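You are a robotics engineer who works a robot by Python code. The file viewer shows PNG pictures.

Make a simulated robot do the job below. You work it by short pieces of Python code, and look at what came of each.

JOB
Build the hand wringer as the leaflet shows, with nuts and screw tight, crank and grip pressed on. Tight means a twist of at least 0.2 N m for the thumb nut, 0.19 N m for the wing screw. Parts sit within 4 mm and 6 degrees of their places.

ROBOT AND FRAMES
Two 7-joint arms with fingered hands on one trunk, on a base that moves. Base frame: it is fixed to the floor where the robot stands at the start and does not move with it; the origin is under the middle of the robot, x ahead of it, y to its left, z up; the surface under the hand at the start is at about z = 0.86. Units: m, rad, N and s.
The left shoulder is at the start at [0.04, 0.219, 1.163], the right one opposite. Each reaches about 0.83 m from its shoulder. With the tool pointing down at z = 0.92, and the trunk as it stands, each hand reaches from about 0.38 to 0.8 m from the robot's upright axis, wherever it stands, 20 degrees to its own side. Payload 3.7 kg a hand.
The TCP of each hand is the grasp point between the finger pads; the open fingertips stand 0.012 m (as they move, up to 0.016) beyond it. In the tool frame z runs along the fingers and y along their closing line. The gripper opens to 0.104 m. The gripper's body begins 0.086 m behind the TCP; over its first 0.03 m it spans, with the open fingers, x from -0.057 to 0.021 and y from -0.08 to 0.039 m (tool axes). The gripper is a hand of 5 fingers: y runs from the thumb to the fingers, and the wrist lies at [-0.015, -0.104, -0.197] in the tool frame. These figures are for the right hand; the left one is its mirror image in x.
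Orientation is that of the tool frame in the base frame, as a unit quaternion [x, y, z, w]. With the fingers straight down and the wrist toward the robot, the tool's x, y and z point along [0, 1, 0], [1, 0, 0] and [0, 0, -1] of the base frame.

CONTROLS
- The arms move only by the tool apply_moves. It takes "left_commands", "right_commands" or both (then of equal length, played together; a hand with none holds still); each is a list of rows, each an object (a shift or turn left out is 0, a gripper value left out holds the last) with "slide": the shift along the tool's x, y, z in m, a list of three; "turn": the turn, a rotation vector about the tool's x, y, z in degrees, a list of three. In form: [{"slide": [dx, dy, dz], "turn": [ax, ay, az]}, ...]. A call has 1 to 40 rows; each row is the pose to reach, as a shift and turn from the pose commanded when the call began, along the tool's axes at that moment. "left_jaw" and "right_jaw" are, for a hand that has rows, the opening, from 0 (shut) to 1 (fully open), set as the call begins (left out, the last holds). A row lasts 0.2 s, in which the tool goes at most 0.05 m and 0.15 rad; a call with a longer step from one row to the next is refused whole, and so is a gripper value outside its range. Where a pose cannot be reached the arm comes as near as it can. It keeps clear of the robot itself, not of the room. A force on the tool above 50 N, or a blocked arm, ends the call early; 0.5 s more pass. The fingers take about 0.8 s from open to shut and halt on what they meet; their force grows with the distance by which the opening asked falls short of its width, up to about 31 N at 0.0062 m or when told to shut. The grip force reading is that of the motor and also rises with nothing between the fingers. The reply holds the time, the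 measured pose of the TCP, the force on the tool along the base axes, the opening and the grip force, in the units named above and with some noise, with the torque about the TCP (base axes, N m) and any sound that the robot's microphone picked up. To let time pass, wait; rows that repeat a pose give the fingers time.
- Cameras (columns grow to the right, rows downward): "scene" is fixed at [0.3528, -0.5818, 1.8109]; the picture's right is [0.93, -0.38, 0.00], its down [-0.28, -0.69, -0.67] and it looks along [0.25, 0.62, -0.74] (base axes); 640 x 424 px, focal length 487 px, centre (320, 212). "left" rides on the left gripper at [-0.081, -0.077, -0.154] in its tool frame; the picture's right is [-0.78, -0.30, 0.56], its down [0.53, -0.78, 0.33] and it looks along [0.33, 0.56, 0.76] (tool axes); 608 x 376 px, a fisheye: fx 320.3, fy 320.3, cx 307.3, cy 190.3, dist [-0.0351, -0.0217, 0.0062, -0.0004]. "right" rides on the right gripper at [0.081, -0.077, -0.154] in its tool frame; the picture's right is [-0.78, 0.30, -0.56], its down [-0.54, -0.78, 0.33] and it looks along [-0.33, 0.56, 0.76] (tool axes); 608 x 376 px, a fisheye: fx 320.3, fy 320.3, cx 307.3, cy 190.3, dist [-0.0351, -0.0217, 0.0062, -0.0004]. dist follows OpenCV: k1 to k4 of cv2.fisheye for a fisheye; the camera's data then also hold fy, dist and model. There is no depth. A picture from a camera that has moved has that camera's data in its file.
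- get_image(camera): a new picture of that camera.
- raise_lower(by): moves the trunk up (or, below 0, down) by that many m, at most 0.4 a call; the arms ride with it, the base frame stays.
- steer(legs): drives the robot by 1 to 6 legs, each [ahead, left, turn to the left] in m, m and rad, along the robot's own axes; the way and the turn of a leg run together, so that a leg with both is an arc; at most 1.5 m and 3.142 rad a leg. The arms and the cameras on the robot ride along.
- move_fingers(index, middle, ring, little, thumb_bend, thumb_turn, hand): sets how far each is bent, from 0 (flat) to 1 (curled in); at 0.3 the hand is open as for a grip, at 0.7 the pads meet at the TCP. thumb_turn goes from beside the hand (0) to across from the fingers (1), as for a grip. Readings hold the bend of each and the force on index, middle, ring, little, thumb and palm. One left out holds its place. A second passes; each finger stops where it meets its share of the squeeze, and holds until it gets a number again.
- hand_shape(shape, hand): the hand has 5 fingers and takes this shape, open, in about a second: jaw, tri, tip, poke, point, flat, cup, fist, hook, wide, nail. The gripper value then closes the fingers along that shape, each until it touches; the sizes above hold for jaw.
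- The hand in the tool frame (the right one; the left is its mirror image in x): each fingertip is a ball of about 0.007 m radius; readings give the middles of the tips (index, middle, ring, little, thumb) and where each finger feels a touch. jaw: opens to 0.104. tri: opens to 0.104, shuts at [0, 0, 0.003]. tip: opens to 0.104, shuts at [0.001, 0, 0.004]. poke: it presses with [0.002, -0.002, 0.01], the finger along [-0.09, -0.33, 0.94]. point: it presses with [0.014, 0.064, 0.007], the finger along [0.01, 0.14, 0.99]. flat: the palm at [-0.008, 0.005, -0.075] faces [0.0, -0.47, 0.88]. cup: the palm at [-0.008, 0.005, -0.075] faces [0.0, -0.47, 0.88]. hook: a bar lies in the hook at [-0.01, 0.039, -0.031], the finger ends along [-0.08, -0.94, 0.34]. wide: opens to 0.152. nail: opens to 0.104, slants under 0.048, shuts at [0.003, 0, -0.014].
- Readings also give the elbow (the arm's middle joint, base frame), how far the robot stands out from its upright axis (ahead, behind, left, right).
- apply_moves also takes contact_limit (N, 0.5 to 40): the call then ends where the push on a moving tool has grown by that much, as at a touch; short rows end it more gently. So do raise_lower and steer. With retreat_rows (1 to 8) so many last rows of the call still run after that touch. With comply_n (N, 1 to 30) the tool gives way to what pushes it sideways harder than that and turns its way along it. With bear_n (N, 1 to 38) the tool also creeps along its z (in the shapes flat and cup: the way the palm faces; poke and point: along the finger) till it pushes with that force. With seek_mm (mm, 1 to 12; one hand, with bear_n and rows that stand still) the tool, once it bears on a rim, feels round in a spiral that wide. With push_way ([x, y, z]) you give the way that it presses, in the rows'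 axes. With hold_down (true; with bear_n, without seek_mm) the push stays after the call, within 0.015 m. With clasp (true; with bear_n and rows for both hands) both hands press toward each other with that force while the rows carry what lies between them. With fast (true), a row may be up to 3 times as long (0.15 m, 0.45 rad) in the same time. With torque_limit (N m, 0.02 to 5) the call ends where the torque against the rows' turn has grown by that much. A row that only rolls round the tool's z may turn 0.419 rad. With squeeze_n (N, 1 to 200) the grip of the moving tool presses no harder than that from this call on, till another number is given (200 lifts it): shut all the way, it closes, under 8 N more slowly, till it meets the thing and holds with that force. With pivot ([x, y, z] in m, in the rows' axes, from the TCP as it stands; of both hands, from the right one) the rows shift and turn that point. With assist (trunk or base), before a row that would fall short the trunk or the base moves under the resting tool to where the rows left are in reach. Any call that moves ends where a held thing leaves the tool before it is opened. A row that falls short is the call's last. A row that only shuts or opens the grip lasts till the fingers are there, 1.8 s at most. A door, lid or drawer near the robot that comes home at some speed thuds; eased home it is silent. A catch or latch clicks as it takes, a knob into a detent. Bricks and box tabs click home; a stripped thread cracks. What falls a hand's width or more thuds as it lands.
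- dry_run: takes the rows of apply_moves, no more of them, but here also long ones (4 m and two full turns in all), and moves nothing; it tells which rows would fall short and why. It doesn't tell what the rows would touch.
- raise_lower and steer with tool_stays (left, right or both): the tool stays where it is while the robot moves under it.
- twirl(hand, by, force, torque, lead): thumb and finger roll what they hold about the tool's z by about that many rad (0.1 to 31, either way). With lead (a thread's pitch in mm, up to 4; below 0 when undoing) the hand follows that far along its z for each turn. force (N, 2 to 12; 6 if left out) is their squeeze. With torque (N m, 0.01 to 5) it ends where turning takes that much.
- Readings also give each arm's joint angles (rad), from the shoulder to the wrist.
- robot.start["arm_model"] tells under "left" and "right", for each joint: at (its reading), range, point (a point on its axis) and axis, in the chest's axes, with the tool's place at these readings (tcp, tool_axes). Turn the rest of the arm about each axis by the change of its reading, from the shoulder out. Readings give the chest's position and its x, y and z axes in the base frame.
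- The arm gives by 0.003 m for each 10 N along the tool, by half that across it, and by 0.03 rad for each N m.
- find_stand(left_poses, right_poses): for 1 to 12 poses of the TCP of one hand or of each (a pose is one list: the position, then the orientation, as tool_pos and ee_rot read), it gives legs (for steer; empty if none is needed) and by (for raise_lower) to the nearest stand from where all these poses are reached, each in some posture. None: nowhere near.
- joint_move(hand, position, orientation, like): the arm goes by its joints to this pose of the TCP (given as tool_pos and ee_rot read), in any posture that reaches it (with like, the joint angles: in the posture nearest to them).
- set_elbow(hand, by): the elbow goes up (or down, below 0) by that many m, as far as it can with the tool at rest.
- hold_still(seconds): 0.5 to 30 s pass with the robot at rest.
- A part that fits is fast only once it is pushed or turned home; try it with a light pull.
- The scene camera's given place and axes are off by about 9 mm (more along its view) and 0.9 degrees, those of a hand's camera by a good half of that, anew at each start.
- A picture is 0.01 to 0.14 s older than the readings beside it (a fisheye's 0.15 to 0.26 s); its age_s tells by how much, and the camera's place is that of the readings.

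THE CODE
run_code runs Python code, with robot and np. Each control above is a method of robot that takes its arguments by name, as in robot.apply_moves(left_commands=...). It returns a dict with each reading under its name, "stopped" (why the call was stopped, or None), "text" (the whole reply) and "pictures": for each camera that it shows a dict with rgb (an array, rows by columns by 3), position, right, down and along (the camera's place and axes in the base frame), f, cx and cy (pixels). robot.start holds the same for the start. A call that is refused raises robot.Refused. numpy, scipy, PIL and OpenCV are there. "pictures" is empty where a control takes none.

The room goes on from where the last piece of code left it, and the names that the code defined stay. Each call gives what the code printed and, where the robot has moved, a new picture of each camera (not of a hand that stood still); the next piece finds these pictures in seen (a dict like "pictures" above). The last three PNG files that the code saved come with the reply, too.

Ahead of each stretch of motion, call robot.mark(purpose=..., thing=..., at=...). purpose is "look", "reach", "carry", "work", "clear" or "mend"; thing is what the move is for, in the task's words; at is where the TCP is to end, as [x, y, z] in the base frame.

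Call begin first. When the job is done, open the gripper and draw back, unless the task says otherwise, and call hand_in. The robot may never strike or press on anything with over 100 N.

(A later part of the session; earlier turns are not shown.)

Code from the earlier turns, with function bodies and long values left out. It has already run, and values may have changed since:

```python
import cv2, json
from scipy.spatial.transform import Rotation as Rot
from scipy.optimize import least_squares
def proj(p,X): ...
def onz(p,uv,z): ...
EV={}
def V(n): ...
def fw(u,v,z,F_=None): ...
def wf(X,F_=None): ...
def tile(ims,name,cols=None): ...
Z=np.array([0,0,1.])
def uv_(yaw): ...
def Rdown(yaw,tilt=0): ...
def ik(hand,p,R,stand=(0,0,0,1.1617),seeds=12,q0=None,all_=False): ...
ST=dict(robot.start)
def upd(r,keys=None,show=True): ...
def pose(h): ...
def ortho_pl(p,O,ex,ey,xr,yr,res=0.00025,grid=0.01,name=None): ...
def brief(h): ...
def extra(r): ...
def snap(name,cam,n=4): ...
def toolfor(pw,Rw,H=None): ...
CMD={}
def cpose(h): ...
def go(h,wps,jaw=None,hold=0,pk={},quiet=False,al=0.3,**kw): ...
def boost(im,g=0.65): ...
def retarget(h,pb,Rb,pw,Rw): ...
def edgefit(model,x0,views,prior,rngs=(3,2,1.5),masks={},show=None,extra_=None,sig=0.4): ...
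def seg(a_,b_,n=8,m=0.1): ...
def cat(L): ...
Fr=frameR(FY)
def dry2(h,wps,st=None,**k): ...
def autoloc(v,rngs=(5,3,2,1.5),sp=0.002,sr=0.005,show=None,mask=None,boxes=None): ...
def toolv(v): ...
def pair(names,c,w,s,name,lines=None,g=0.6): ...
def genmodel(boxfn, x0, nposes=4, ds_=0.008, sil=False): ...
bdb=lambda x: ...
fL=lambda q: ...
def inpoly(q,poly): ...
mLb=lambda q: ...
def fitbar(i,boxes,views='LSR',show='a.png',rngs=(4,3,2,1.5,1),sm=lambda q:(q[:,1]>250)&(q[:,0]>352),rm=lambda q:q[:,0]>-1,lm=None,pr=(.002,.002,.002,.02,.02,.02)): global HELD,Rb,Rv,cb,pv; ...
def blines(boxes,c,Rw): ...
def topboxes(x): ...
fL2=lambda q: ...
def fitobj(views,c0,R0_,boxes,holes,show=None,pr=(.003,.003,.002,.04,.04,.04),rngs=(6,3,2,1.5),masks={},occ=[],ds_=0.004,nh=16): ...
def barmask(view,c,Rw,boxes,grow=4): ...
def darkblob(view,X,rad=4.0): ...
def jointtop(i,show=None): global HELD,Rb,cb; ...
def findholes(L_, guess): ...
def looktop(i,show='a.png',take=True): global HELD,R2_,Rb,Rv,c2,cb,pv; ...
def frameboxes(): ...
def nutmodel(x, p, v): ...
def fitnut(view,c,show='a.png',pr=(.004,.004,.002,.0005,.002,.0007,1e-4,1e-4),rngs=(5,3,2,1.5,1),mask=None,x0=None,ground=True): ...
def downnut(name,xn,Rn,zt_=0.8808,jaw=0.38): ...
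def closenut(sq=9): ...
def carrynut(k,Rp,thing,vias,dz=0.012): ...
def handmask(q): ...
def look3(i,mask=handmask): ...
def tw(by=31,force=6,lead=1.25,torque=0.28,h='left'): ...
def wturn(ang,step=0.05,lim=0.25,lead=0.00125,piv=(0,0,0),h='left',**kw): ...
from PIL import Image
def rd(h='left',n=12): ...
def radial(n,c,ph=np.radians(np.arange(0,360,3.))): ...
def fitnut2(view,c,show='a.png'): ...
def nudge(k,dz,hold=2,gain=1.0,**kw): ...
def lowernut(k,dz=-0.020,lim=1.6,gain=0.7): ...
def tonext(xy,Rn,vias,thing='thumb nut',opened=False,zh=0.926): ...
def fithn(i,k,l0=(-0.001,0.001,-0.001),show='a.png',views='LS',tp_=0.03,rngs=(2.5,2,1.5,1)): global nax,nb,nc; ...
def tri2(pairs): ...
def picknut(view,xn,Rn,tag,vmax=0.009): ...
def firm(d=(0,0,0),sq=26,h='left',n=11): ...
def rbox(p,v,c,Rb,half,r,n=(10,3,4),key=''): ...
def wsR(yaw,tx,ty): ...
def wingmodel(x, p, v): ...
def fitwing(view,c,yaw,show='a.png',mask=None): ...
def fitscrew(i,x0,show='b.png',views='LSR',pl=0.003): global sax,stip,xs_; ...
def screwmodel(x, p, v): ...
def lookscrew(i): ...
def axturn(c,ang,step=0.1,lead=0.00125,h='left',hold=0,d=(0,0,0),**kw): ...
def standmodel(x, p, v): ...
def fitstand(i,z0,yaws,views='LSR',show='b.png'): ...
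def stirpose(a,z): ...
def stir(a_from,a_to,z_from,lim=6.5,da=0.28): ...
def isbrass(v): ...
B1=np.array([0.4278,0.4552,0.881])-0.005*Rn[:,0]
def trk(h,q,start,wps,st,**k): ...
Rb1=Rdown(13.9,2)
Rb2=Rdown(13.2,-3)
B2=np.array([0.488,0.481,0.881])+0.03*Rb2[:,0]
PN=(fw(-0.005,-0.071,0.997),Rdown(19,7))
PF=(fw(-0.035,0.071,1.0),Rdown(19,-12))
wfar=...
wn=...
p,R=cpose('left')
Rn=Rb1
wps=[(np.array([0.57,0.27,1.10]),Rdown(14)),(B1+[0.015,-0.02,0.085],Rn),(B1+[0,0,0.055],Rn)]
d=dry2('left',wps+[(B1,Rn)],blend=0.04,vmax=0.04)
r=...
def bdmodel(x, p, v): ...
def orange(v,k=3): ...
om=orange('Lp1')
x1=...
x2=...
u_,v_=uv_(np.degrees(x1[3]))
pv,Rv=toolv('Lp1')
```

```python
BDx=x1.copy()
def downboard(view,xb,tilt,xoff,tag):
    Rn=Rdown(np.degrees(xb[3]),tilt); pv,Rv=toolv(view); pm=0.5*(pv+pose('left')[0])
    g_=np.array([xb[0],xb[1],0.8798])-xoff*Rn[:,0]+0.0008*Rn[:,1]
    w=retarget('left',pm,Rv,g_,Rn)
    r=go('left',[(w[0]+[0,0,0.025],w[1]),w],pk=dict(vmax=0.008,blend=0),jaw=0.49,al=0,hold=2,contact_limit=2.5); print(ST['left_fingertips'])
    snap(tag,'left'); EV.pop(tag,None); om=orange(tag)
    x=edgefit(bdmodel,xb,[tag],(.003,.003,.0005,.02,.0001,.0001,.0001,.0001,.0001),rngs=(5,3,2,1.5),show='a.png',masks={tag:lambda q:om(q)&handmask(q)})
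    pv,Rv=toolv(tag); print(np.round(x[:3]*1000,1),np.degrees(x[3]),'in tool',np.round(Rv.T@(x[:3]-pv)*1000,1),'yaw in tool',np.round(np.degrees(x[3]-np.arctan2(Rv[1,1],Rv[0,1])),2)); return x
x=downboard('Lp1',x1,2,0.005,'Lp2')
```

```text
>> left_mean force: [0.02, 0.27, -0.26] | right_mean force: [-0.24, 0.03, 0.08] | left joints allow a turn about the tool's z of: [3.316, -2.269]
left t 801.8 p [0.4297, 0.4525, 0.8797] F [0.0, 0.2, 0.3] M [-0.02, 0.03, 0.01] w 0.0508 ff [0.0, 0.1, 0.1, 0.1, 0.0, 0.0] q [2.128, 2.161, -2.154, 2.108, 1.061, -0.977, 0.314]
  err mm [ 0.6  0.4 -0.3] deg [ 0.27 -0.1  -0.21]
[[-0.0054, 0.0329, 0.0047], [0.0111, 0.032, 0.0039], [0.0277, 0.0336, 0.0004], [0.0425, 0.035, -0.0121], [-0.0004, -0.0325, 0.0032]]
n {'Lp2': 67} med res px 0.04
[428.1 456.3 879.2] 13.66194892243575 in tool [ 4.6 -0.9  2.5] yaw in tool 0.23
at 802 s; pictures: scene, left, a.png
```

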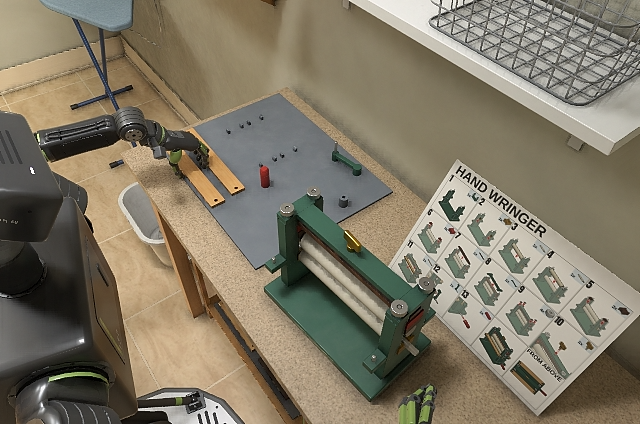

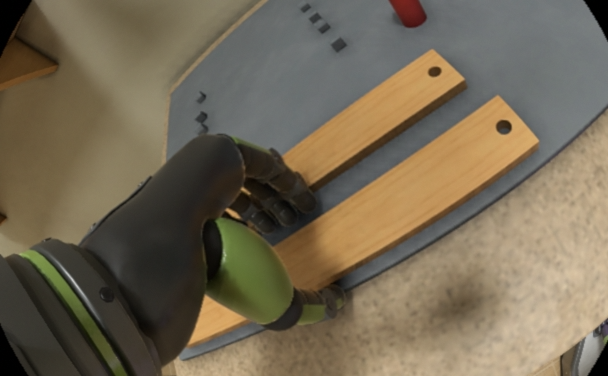

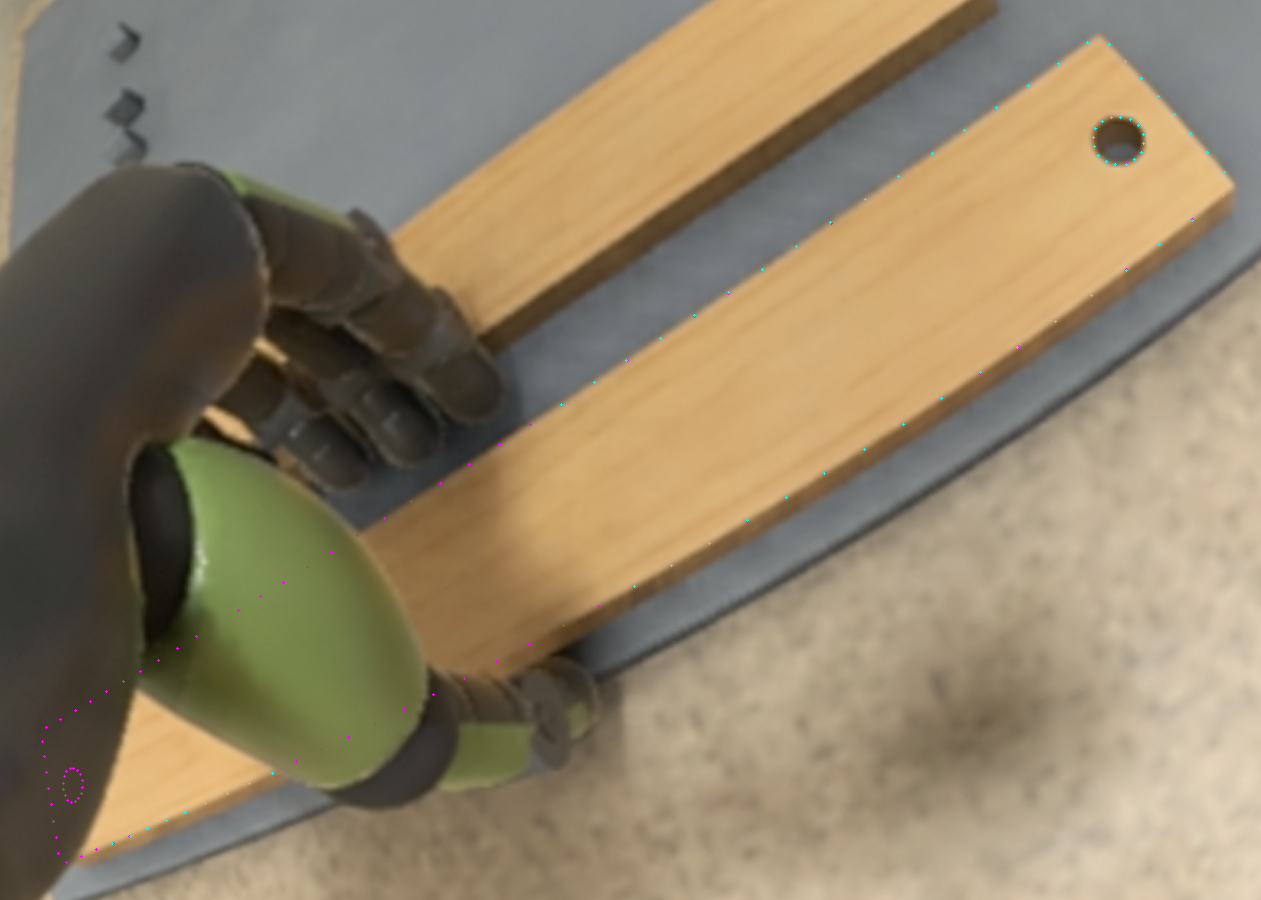

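```python
p,R=cpose('left')
r=go('left',[(p+[0,0,-0.0025],R)],pk=dict(vmax=0.0012,ease=False),al=0,hold=1,contact_limit=1.5)
p,R=cpose('left')
r=go('left',[(p,R)],jaw=0.0,hold=5,squeeze_n=20,al=0); print(ST['left_fingertips'])
def heldboard(tag,c0,R0_,show='a.png',pr=(.003,.003,.002,.06,.02,.02),rngs=(5,3,2,1.5)):
    om=orange(tag); pf=lambda x:(c0+x[:3],R0_@Rot.from_rotvec(x[3:]).as_matrix()); vv=V(tag)
    def m(x,p,v):
        c,Rw=pf(x); u_,v_,w_=Rw.T; L=[]; hl,hw,rh=0.1518,0.0199,0.0047
        for s in(-1,1):
            L.append(seg(c-hl*u_+s*hw*v_,c+hl*u_+s*hw*v_,40,0.01)); L.append(seg(c+s*hl*u_-hw*v_,c+s*hl*u_+hw*v_,8,0.08))
            t=np.linspace(0,2*np.pi,16,endpoint=False)[:,None]; L.append((c+s*0.1398*u_+rh*(np.cos(t)*u_+np.sin(t)*v_),-np.sin(t)*u_+np.cos(t)*v_))
        return cat(L)
    x=edgefit(m,np.zeros(6),[tag],pr,rngs=rngs,show=show,masks={tag:lambda q:om(q)&handmask(q)})
    c,Rw=pf(x); pv,Rv=toolv(tag); Hh=dict(p=Rv.T@(c-pv),R=Rv.T@Rw)
    print('in tool',np.round(Hh['p']*1000,1),'yaw',np.round(np.degrees(np.arcsin(Hh['R'][1,0])),2),'pitch',np.round(np.degrees(np.arcsin(Hh['R'][2,0])),2),'roll',np.round(np.degrees(np.arcsin(Hh['R'][2,1])),2)); return c,Rw,Hh
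if ST['left_finger forces'][4]>5 and 0.03<ST['left_width']<0.045:
    pv,Rv=toolv('Lp2'); u_,v_=uv_(np.degrees(x[3])); HB=dict(p=Rv.T@(x[:3]-pv)-[0,0,0.002],R=Rv.T@np.stack([u_,v_,Z],1))
    robot.mark(purpose='carry',thing='board',at=[float(t) for t in PN[0]])
    p,R=cpose('left'); r=go('left',[(p+[0,0,0.04],R)],pk=dict(vmax=0.012),hold=2)
    snap('Lp3','left'); EV.pop('Lp3',None); pv,Rv=toolv('Lp3'); cb,Rb,HB=heldboard('Lp3',pv+Rv@HB['p'],Rv@HB['R'])
```

```text
STOPPED: stopped in row 3 (left hand): the force on the tool changed by as much as was asked; the commanded pose now lies on the row's line, as far along as the tool got
  >> left_touch: [-, [0.0107, 0.0433, 0.0038], -, -, -] | left joints allow a turn about the tool's z of: [3.316, -2.269] | stopped in row 3 (left hand): the force on the tool changed by as much as was asked; the commanded pose now lies on the row's line, as far along as the tool got
left t 803.0 p [0.4288, 0.4519, 0.8788] F [0.0, 1.4, 0.6] M [-0.01, -0.02, 0.04] w 0.0511 ff [0.0, 0.3, 0.0, 0.0, 0.1, 0.1] q [2.126, 2.159, -2.155, 2.11, 1.058, -0.976, 0.318]
  err mm [-0.3 -0.2  1.3] deg [ 0.27 -0.1  -0.12]
  >> left_mean force: [-1.97, -0.39, 1.09] | left_touch: [[-0.0076, 0.0181, 0.0043], [0.01, 0.0165, 0.0037], [0.0269, 0.0175, 0.0025], -, [0.0, -0.0239, 0.0052]] | right_mean force: [0.19, 0.1, 0.11] | left joints allow a turn about the tool's z of: [3.316, -2.269]
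left t 805.1 p [0.4278, 0.4518, 0.8788] F [-3.9, 0.4, 1.0] M [0.04, 0.01, 0.0] w 0.0313 ff [8.5, 5.1, 2.8, 0.1, 20.4, 0.0] q [2.124, 2.159, -2.155, 2.107, 1.059, -0.977, 0.314]
  err mm [-1.  -0.1  0. ] deg [-0.02  0.16  0.  ]
[[-0.0056, 0.0218, 0.0039], [0.011, 0.022, 0.004], [0.0281, 0.0216, 0.0001], [0.0431, 0.0201, -0.0121], [-0.0012, -0.0267, 0.0026]]
  >> left_mean force: [-0.11, -0.3, -0.32] | left_touch: [[-0.0058, 0.0194, 0.0045], [0.0109, 0.0181, 0.004], [0.0279, 0.017, 0.0067], -, [-0.0012, -0.0215, 0.0032]] | right_mean force: [-0.13, 0.35, -0.07] | left joints allow a turn about the tool's z of: [3.316, -2.443]
left t 806.8 p [0.4308, 0.4506, 0.9192] F [0.6, -0.1, -0.3] M [0.0, -0.04, 0.02] w 0.0313 ff [10.6, 5.2, 3.0, 0.0, 17.8, 0.1] q [2.117, 2.138, -2.014, 2.138, 1.147, -1.091, 0.307]
  err mm [ 2.  -1.3  0.4] deg [0.07 0.09 0.  ]
n {'Lp3': 13} med res px 0.38
in tool [7.1 0.6 0.8] yaw 0.96 pitch -0.52 roll 4.63
at 807 s; pictures: scene, left, a.png
```

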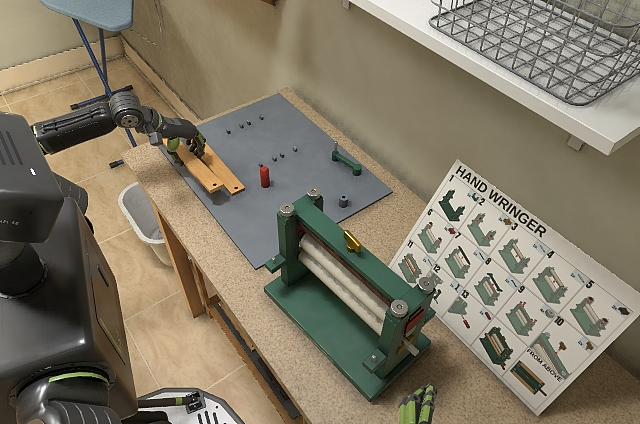

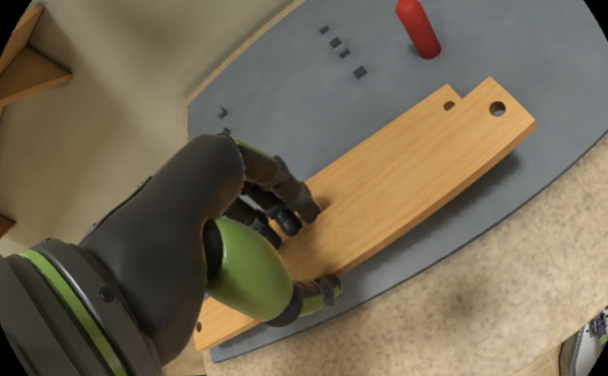

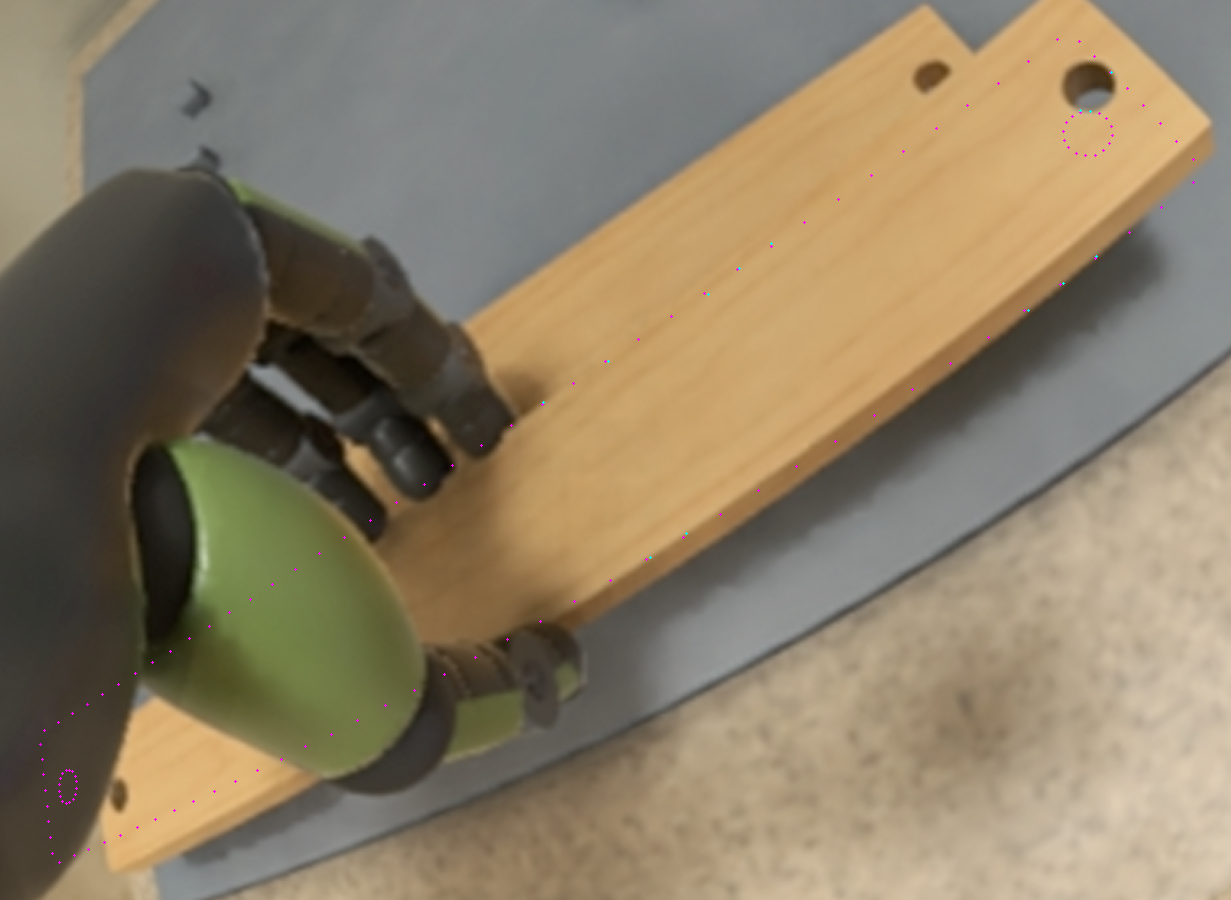

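```python
def ptsfit(obs,c0,R0_,pr=(.004,.004,.003,.1,.1,.1)):
    pf=lambda x:(c0+x[:3],R0_@Rot.from_rotvec(x[3:]).as_matrix())
    def f(x):
        c,Rw=pf(x); return np.concatenate([(proj(V(v),(c+Rw@np.array(l))[None])[0]-q)/0.5 for v,l,q in obs]+[x/np.array(pr)])
    s=least_squares(f,np.zeros(6),x_scale=np.array(pr)); print('res',np.round(s.fun[:-6]*0.5,1)); return pf(s.x)
def holeblob(view,q,rad):
    g_=V(view)['rgb'][...,0].astype(float); q=np.array(q,float); R_=int(rad+4)
    for it in range(5):
        x0,y0=int(round(q[0])),int(round(q[1])); yy,xx=np.mgrid[y0-R_:y0+R_+1,x0-R_:x0+R_+1]; w=g_[np.clip(yy,0,g_.shape[0]-1),np.clip(xx,0,g_.shape[1]-1)]; d=np.hypot(xx-q[0],yy-q[1])
        bg=np.median(w[(d>rad)&(d<rad+2)]); ww=np.clip((bg*0.9-w)/(0.2*bg),0,1)*(d<rad); q=np.array([(ww*xx).sum(),(ww*yy).sum()])/ww.sum()
    return q
pv,Rv=toolv('Lp3'); qr=holeblob('Lp3',(497.5,108.5),10); print(qr)
c,Rw=ptsfit([('Lp3',(0.1398,0,0),qr),('Lp3',(-0.1398,0,0),np.array([198.6,327.4])),('Lp3',(0.1518,0.0199,0),np.array([490,77.])),('Lp3',(0.1518,-0.0199,0),np.array([535.3,120.5]))],cb,Rb)
cb,Rb,HB=heldboard('Lp3',c,Rw,rngs=(2,1.5,1))
```

```text
[496.9289 108.3381]
res [ 0.3  1.  -0.1 -0.1 -0.2 -0.4 -0.1 -0.5]
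n {'Lp3': 65} med res px 0.09
in tool [ 4.2 -0.4  2.1] yaw 1.71 pitch -5.87 roll 3.41
at 807 s; pictures: a.png
```

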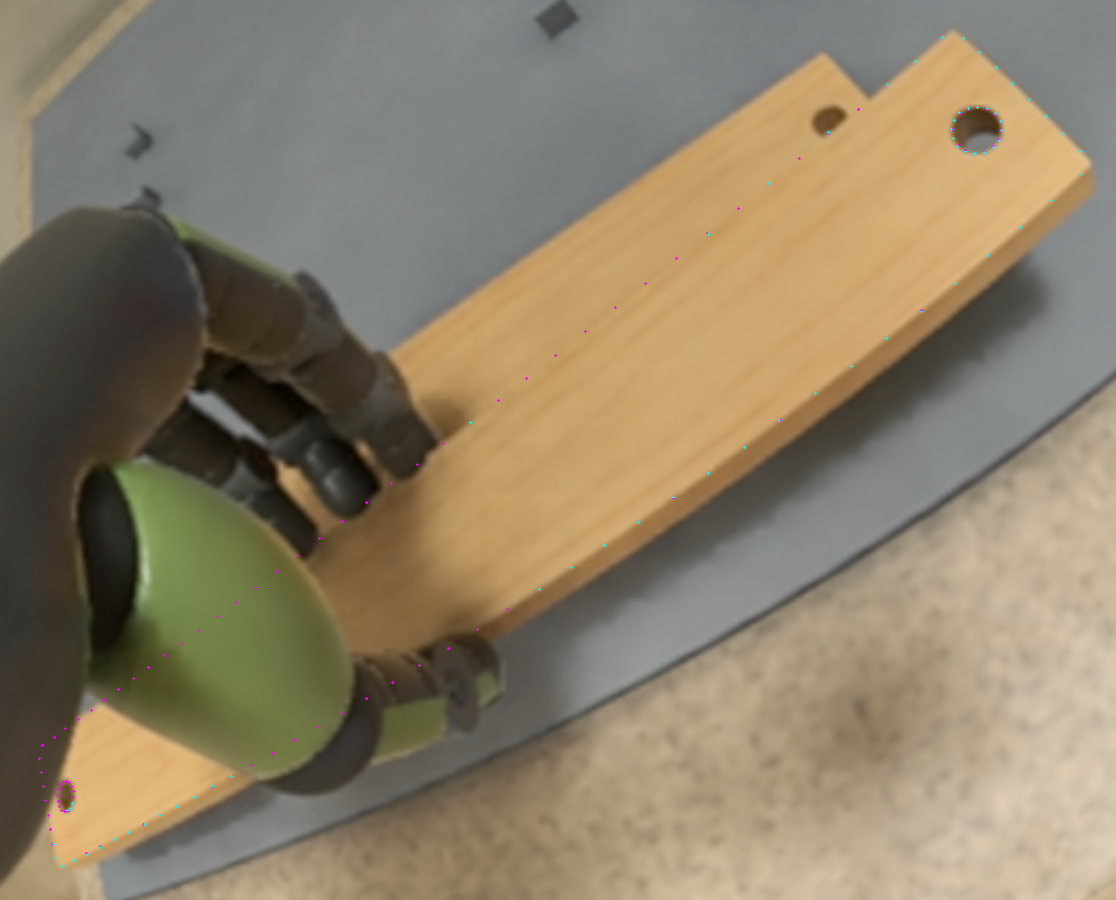

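```python
r=upd(robot.hold_still(seconds=1.0)); brief('left'); print(ST['left_touch'])
snap('Lp4','left'); EV.pop('Lp4',None); pv,Rv=toolv('Lp4'); cb,Rb,HB=heldboard('Lp4',pv+Rv@HB['p'],Rv@HB['R'],rngs=(4,2,1.5,1))
```

```text
left t 807.8 p [0.4308, 0.4506, 0.9189] F [0.3, -0.1, -1.0] M [0.04, -0.01, -0.03] w 0.0309 ff [10.3, 5.7, 3.1, 0.0, 18.2, 0.0] q [2.117, 2.138, -2.016, 2.138, 1.145, -1.089, 0.309]
[[-0.0056, 0.0188, 0.0032], [0.0115, 0.0181, 0.0043], [0.0296, 0.0175, 0.0072], None, [-0.0021, -0.0206, 0.0032]]
n {'Lp4': 66} med res px 0.09
in tool [ 4.2 -0.4  2.1] yaw 1.71 pitch -5.87 roll 3.4
at 808 s; pictures: scene, a.png
```

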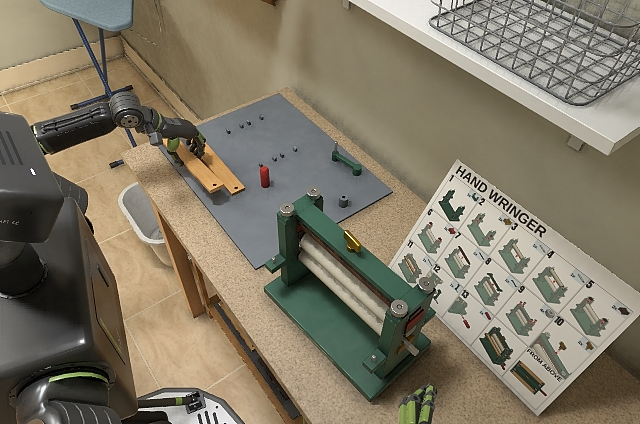

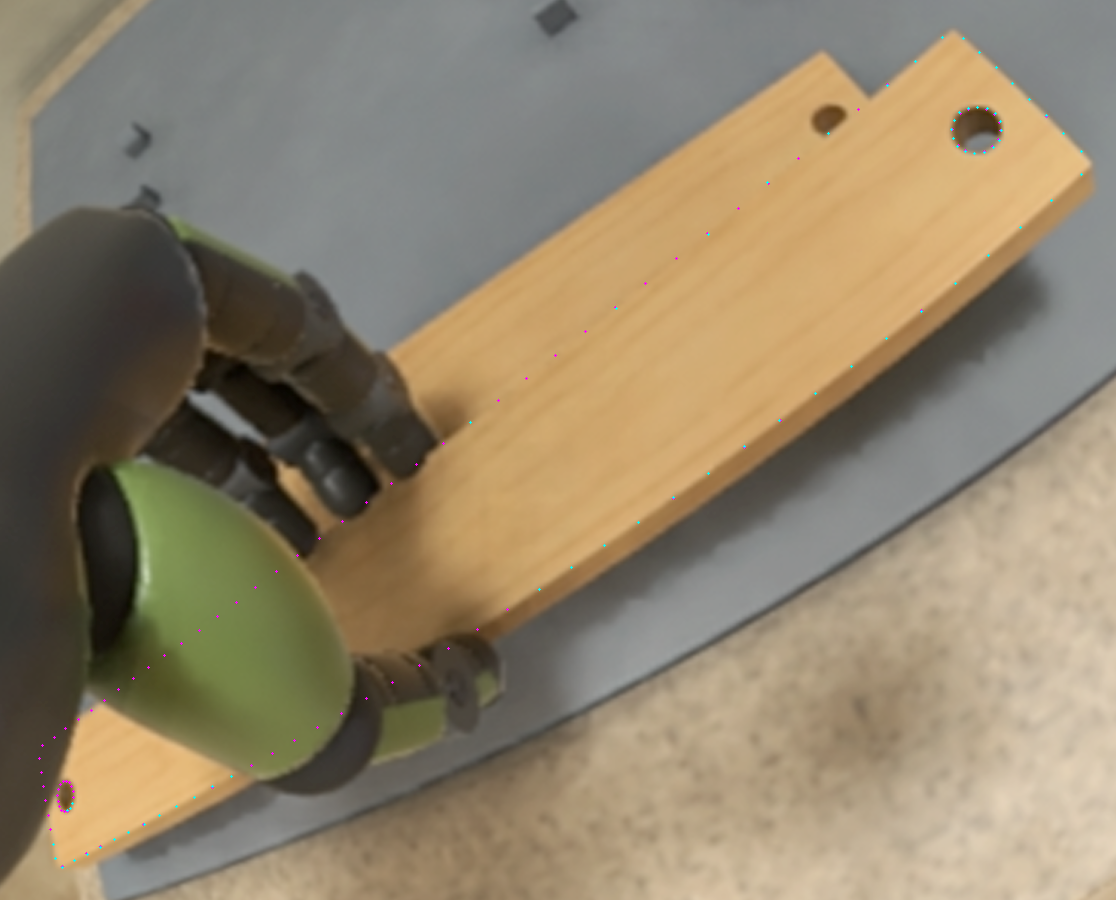

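```python
def Rboard(yaw,roll=0,pitch=0):
    u_,v_=uv_(yaw); return np.stack([u_,v_,Z],1)@Rot.from_euler('xy',[roll,-pitch],degrees=True).as_matrix()
bw=[(np.array([0.445,0.43,0.965]),Rboard(13,0)),(fw(-0.46,0.10,1.07),Rboard(12,-1)),(fw(-0.31,0.07,1.18),Rboard(10,3)),(fw(-0.03,-0.01,1.185),Rboard(12,8)),(fw(0,-0.105,1.165),Rboard(19,11)),(fw(0,-0.10,1.04),Rboard(19,6)),(fw(0,-0.080,1.017),Rboard(19,4.5))]
wps=[toolfor(pw,Rw_,HB) for pw,Rw_ in bw]
print(np.round(wps[-1][1],2),np.round(wf(wps[-1][0]),3))
d=dry2('left',wps+[toolfor(fw(0,-0.071,0.995),Rboard(19,3),HB)],blend=0.03,vmax=0.035); print(d)
```

```text
[[-0.31  0.95  0.1 ]
 [ 0.95  0.29  0.14]
 [ 0.11  0.13 -0.99]] [ 0.004 -0.08   1.019]
every row is in reach
at 808 s; pictures: scene
```

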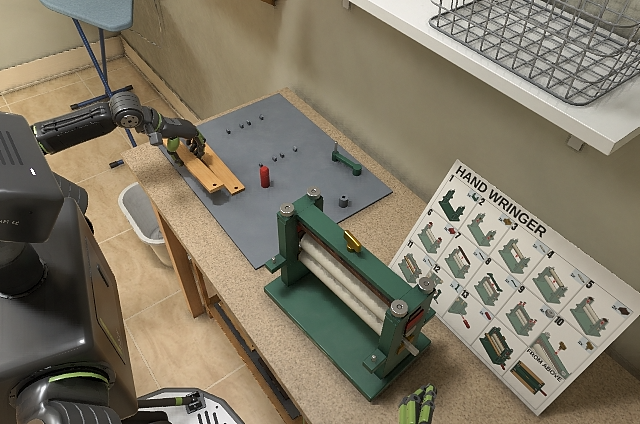

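```python
robot.mark(purpose='carry',thing='board',at=[float(t) for t in fw(0.004,-0.071,0.997)])
r=go('left',wps,pk=dict(blend=0.03,vmax=0.035),hold=2); print(ST['left_elbow'],ST['left_touch'])
def snap3(i):
    snap('L'+i,'left'); EV.pop('L'+i,None); snap('R'+i,'right',6); EV['R'+i]=EV['Rp1'].copy(); snap('S'+i,'scene',6); EV['S'+i]=EV['Sf1'].copy()
snap3('p5'); pv,Rv=toolv('Lp5'); cb,Rb,HB=heldboard('Lp5',pv+Rv@HB['p'],Rv@HB['R'],rngs=(4,2,1.5,1))
```

```text
STOPPED: stopped in row 19 (left hand): the held thing left the tool; the commanded pose is now the measured one
  >> left joints allow a turn about the tool's z of: [2.618, -1.92] | stopped in row 19 (left hand): the held thing left the tool; the commanded pose is now the measured one
left t 811.9 p [0.5982, 0.052, 1.1851] F [0.2, 0.2, -0.4] M [-0.03, 0.0, -0.03] w 0.0085 ff [0.0, 0.0, 0.0, 0.0, 0.0, 0.0] q [2.288, 0.539, -1.721, 1.868, 1.41, -1.604, 1.398]
  err mm [ 47.1 186.8 166.4] deg [ 0.16 -1.39 -7.91]
[0.3691, 0.301, 1.342] [[-0.0056, 0.0188, 0.0032], [0.0115, 0.0181, 0.0043], [0.0296, 0.0175, 0.0072], None, [-0.0021, -0.0206, 0.0032]]
n {'Lp5': 3} med res px 0.13
in tool [4.  2.5 2. ] yaw -1.33 pitch -5.7 roll 3.49
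at 812 s; pictures: scene, left, a.png
```

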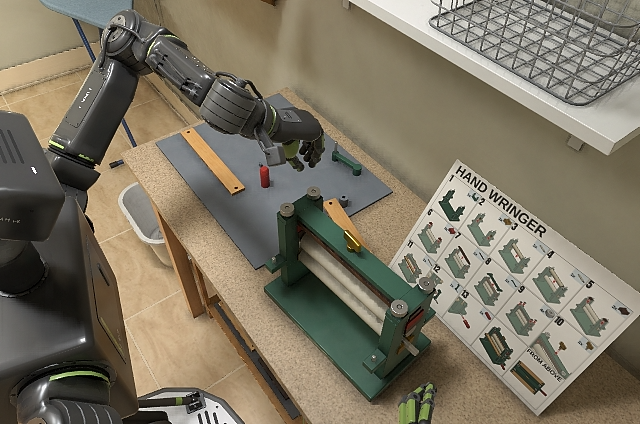

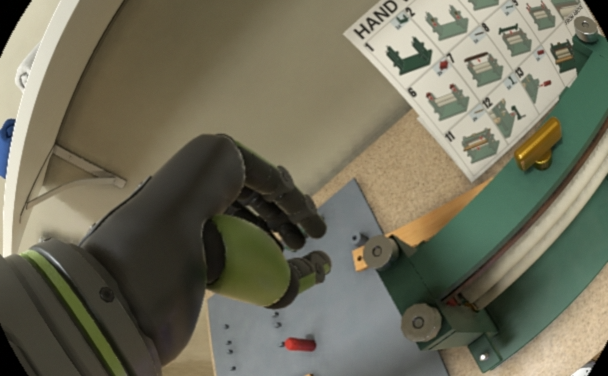

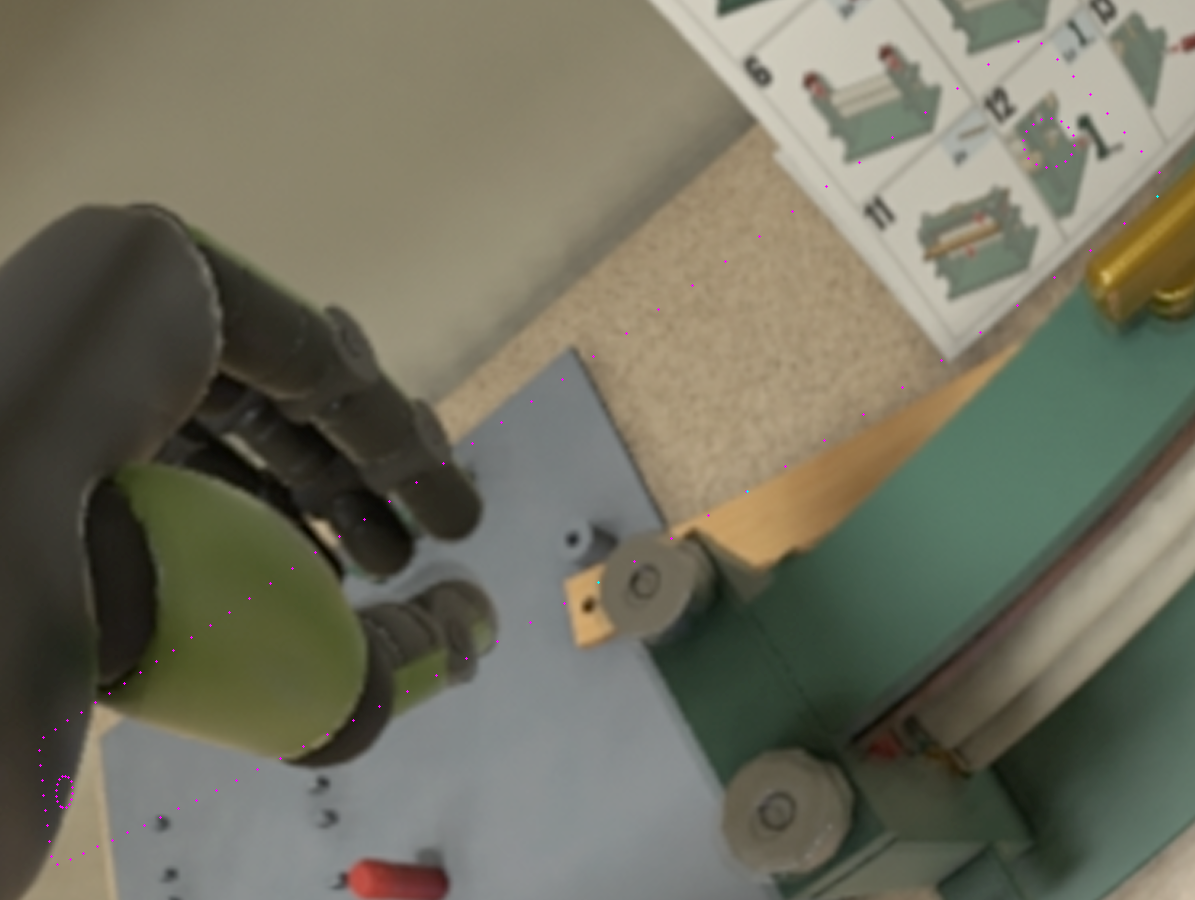

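```python
print(r['text'])
snap3('p6'); autoloc('Lp6',mask=handmask); autoloc('Rp6')
Image.fromarray(boost(V('Rp6')['rgb'],0.8)).resize((1216,752),Image.BICUBIC).save('a.png')
Image.fromarray(boost(V('Lp6')['rgb'],0.8)).resize((1216,752),Image.BICUBIC).save('b.png')
a=V('Sp1')['rgb'].astype(float); b=V('Sp6')['rgb'].astype(float)
d=np.abs(a-b).mean(2); Image.fromarray(np.clip(d*4,0,255).astype(np.uint8)).resize((1280,848)).save('c.png')
```

```text
clock: 811.9
left_tool_pos: [0.5982, 0.052, 1.1851]
left_ee_rot: [0.641, 0.762, 0.094, 0.012]
left_contact_force: [0.2, 0.2, -0.4]
left_moment: [-0.03, 0.0, -0.03]
left_width: 0.0085
left_gripper_force: 0.0
left_shape: jaw
left_bend: [0.66, 0.67, 0.66, 0.69, 0.68, 1.0]
left_finger forces: [0.0, 0.0, 0.0, 0.0, 0.0, 0.0]
left_fingertips: [[-0.0066, 0.0128, 0.0038], [0.0115, 0.0115, 0.0045], [0.0267, 0.0119, -0.001], [0.0428, 0.0103, -0.0122], [0.0007, -0.0104, 0.0024]]
left_joint angles: [2.288, 0.539, -1.721, 1.868, 1.41, -1.604, 1.398]
left_elbow: [0.3691, 0.301, 1.342]
right_tool_pos: [0.6282, -0.4259, 1.091]
right_ee_rot: [-0.16, 0.814, 0.106, 0.549]
right_contact_force: [-0.1, -0.3, 0.3]
right_moment: [-0.02, 0.03, 0.0]
right_width: 0.0569
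right_gripper_force: 0.0
right_shape: fingers
right_bend: [0.48, 0.42, 0.42, 0.42, 0.46, 0.97]
right_finger forces: [0.0, 0.0, 0.0, 0.1, 0.0, 0.0]
right_fingertips: [[0.0063, 0.0361, 0.004], [-0.0107, 0.0437, 0.0044], [-0.0263, 0.0437, 0.0], [-0.0417, 0.046, -0.0135], [0.0049, -0.0363, 0.0037]]
right_joint angles: [2.143, 1.459, -2.129, 1.567, -0.311, 1.011, 0.45]
right_elbow: [0.209, -0.5956, 1.1761]
left joints allow a turn about the tool's z of: [2.618, -1.92]
trunk travel left (down, up): [-0.393, 0.078]
robot x, y, heading: [0.1214, -0.0668, 0.003]
stands out: [0.538, 0.348, 0.429, 0.592]
chest position: [0.1191, -0.0639, 1.1562]
chest axes: [[1.0, 0.0022, -0.0012], [-0.0022, 1.0, -0.0005], [0.0012, 0.0005, 1.0]]
stopped in row 19 (left hand): the held thing left the tool; the commanded pose is now the measured one
Lp6 n 64 EV mm [-0.6 -1.2 -0.5] deg [-0.3  -0.15 -0.19] med px 0.19
Rp6 n 98 EV mm [-0.6  0.3 -1. ] deg [-0.04 -0.06  0.07] med px 0.21
at 812 s; pictures: a.png, b.png, c.png
```

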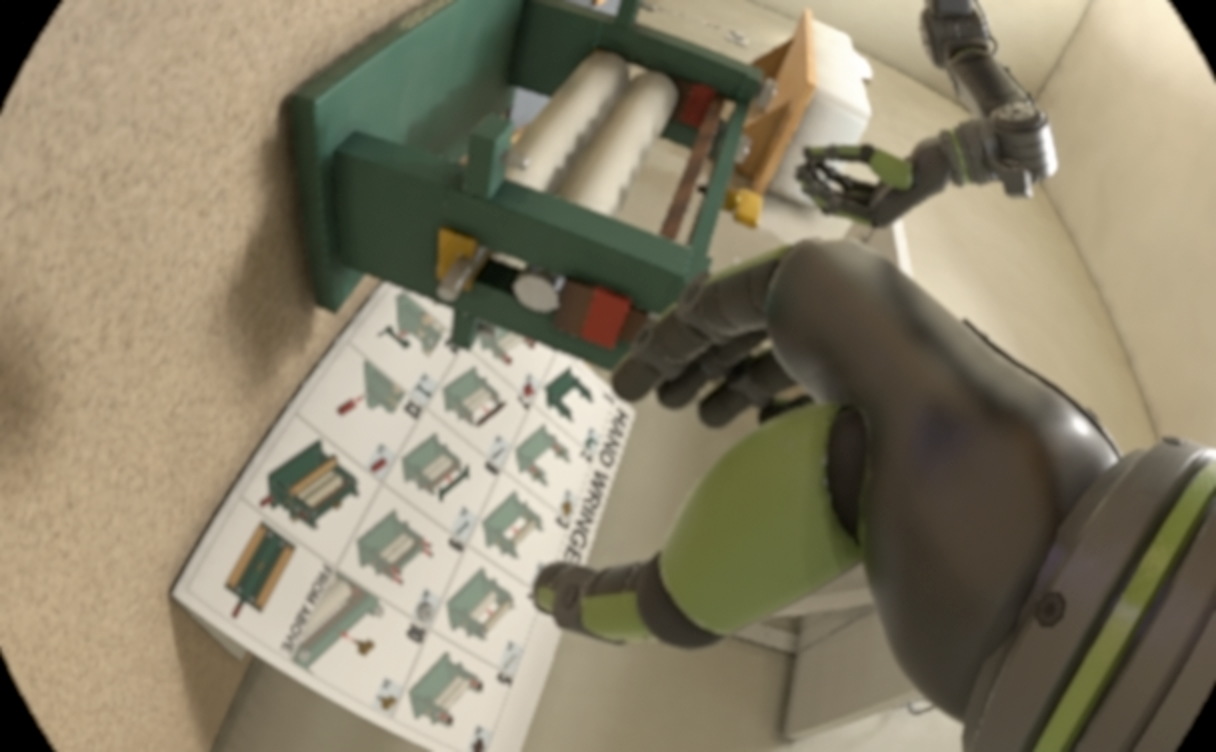

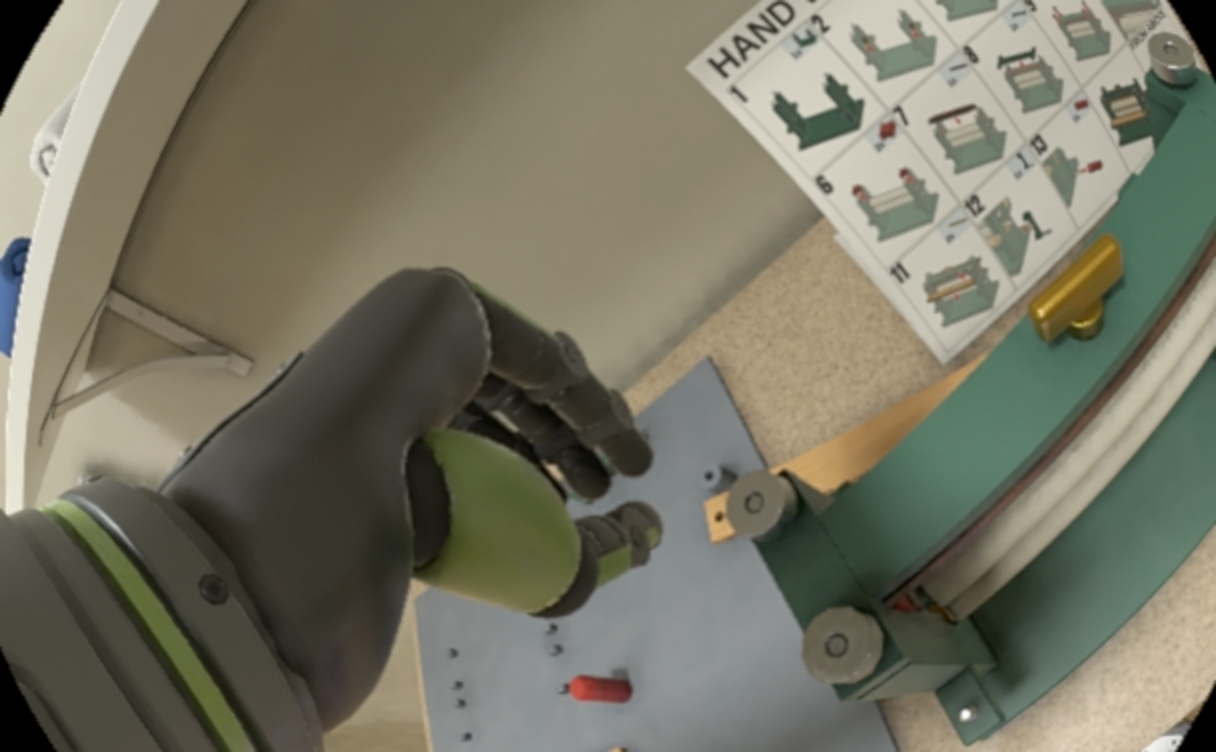

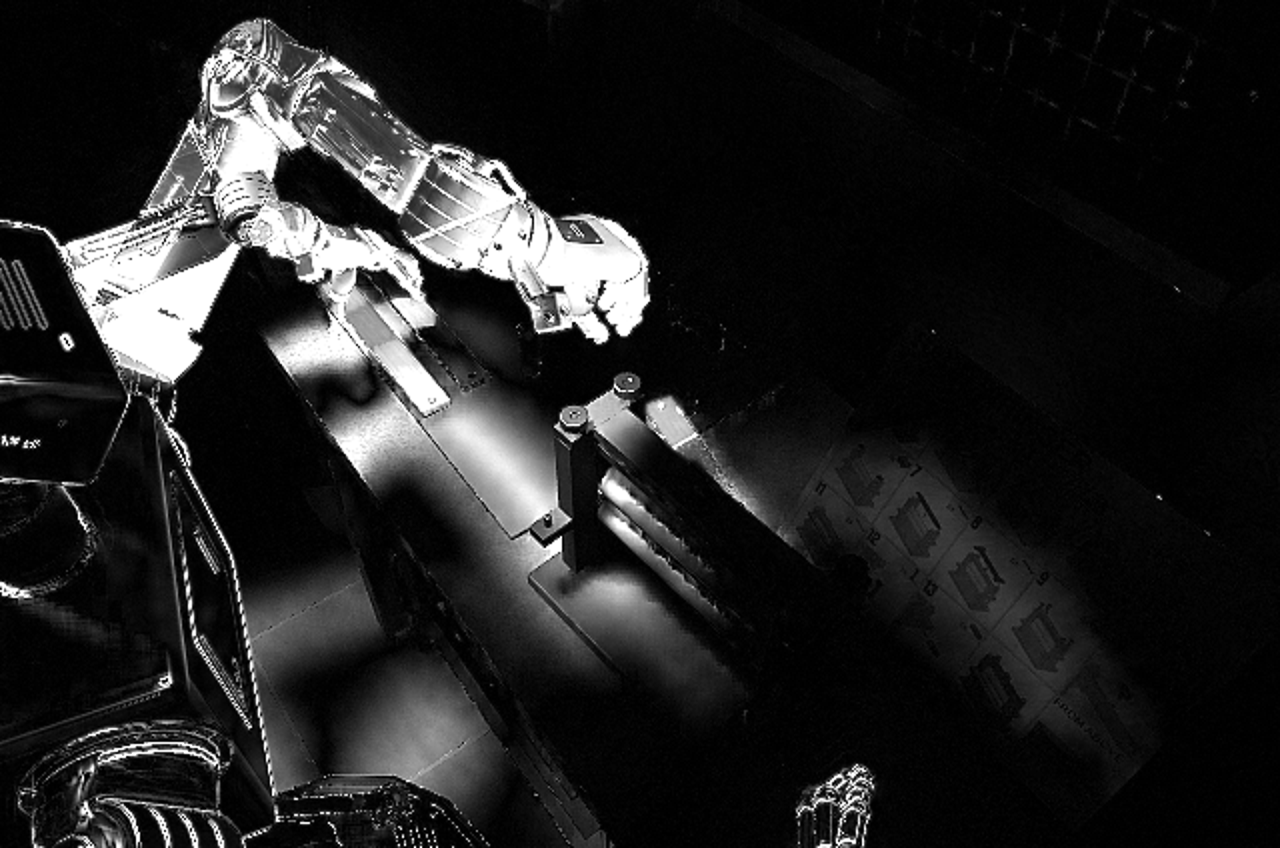

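```python
pair(['Lp6','Sp6'],[0.735,0.12,0.875],65,6,'a.png',g=0.7)
for n,q in [('Lp6',(359.8,258.3)),('Sp6',(330,202))]:
    X=onz(V(n),np.array(q),0.879); print(n,np.round(X,4),np.round(wf(np.ravel(X))*1000,1))
ims=[]
for n in ['Lp6','Sp6']:
    vv=dict(V(n)); vv['rgb']=boost(vv['rgb'],0.7)
    ims.append(ortho_pl(vv,fw(0,0,0.877),Fr[:,0],-Fr[:,1],(-0.36,0.14),(-0.28,0.0),0.00036,0.02))
tile(ims,'b.png',cols=1)
```

```text
Lp6 [0.7293 0.1973 0.879 ] [-251.6  196.6  879. ]
Sp6 [0.7282 0.2019 0.879 ] [-256.4  197.   879. ]
at 812 s; pictures: a.png, b.png
```

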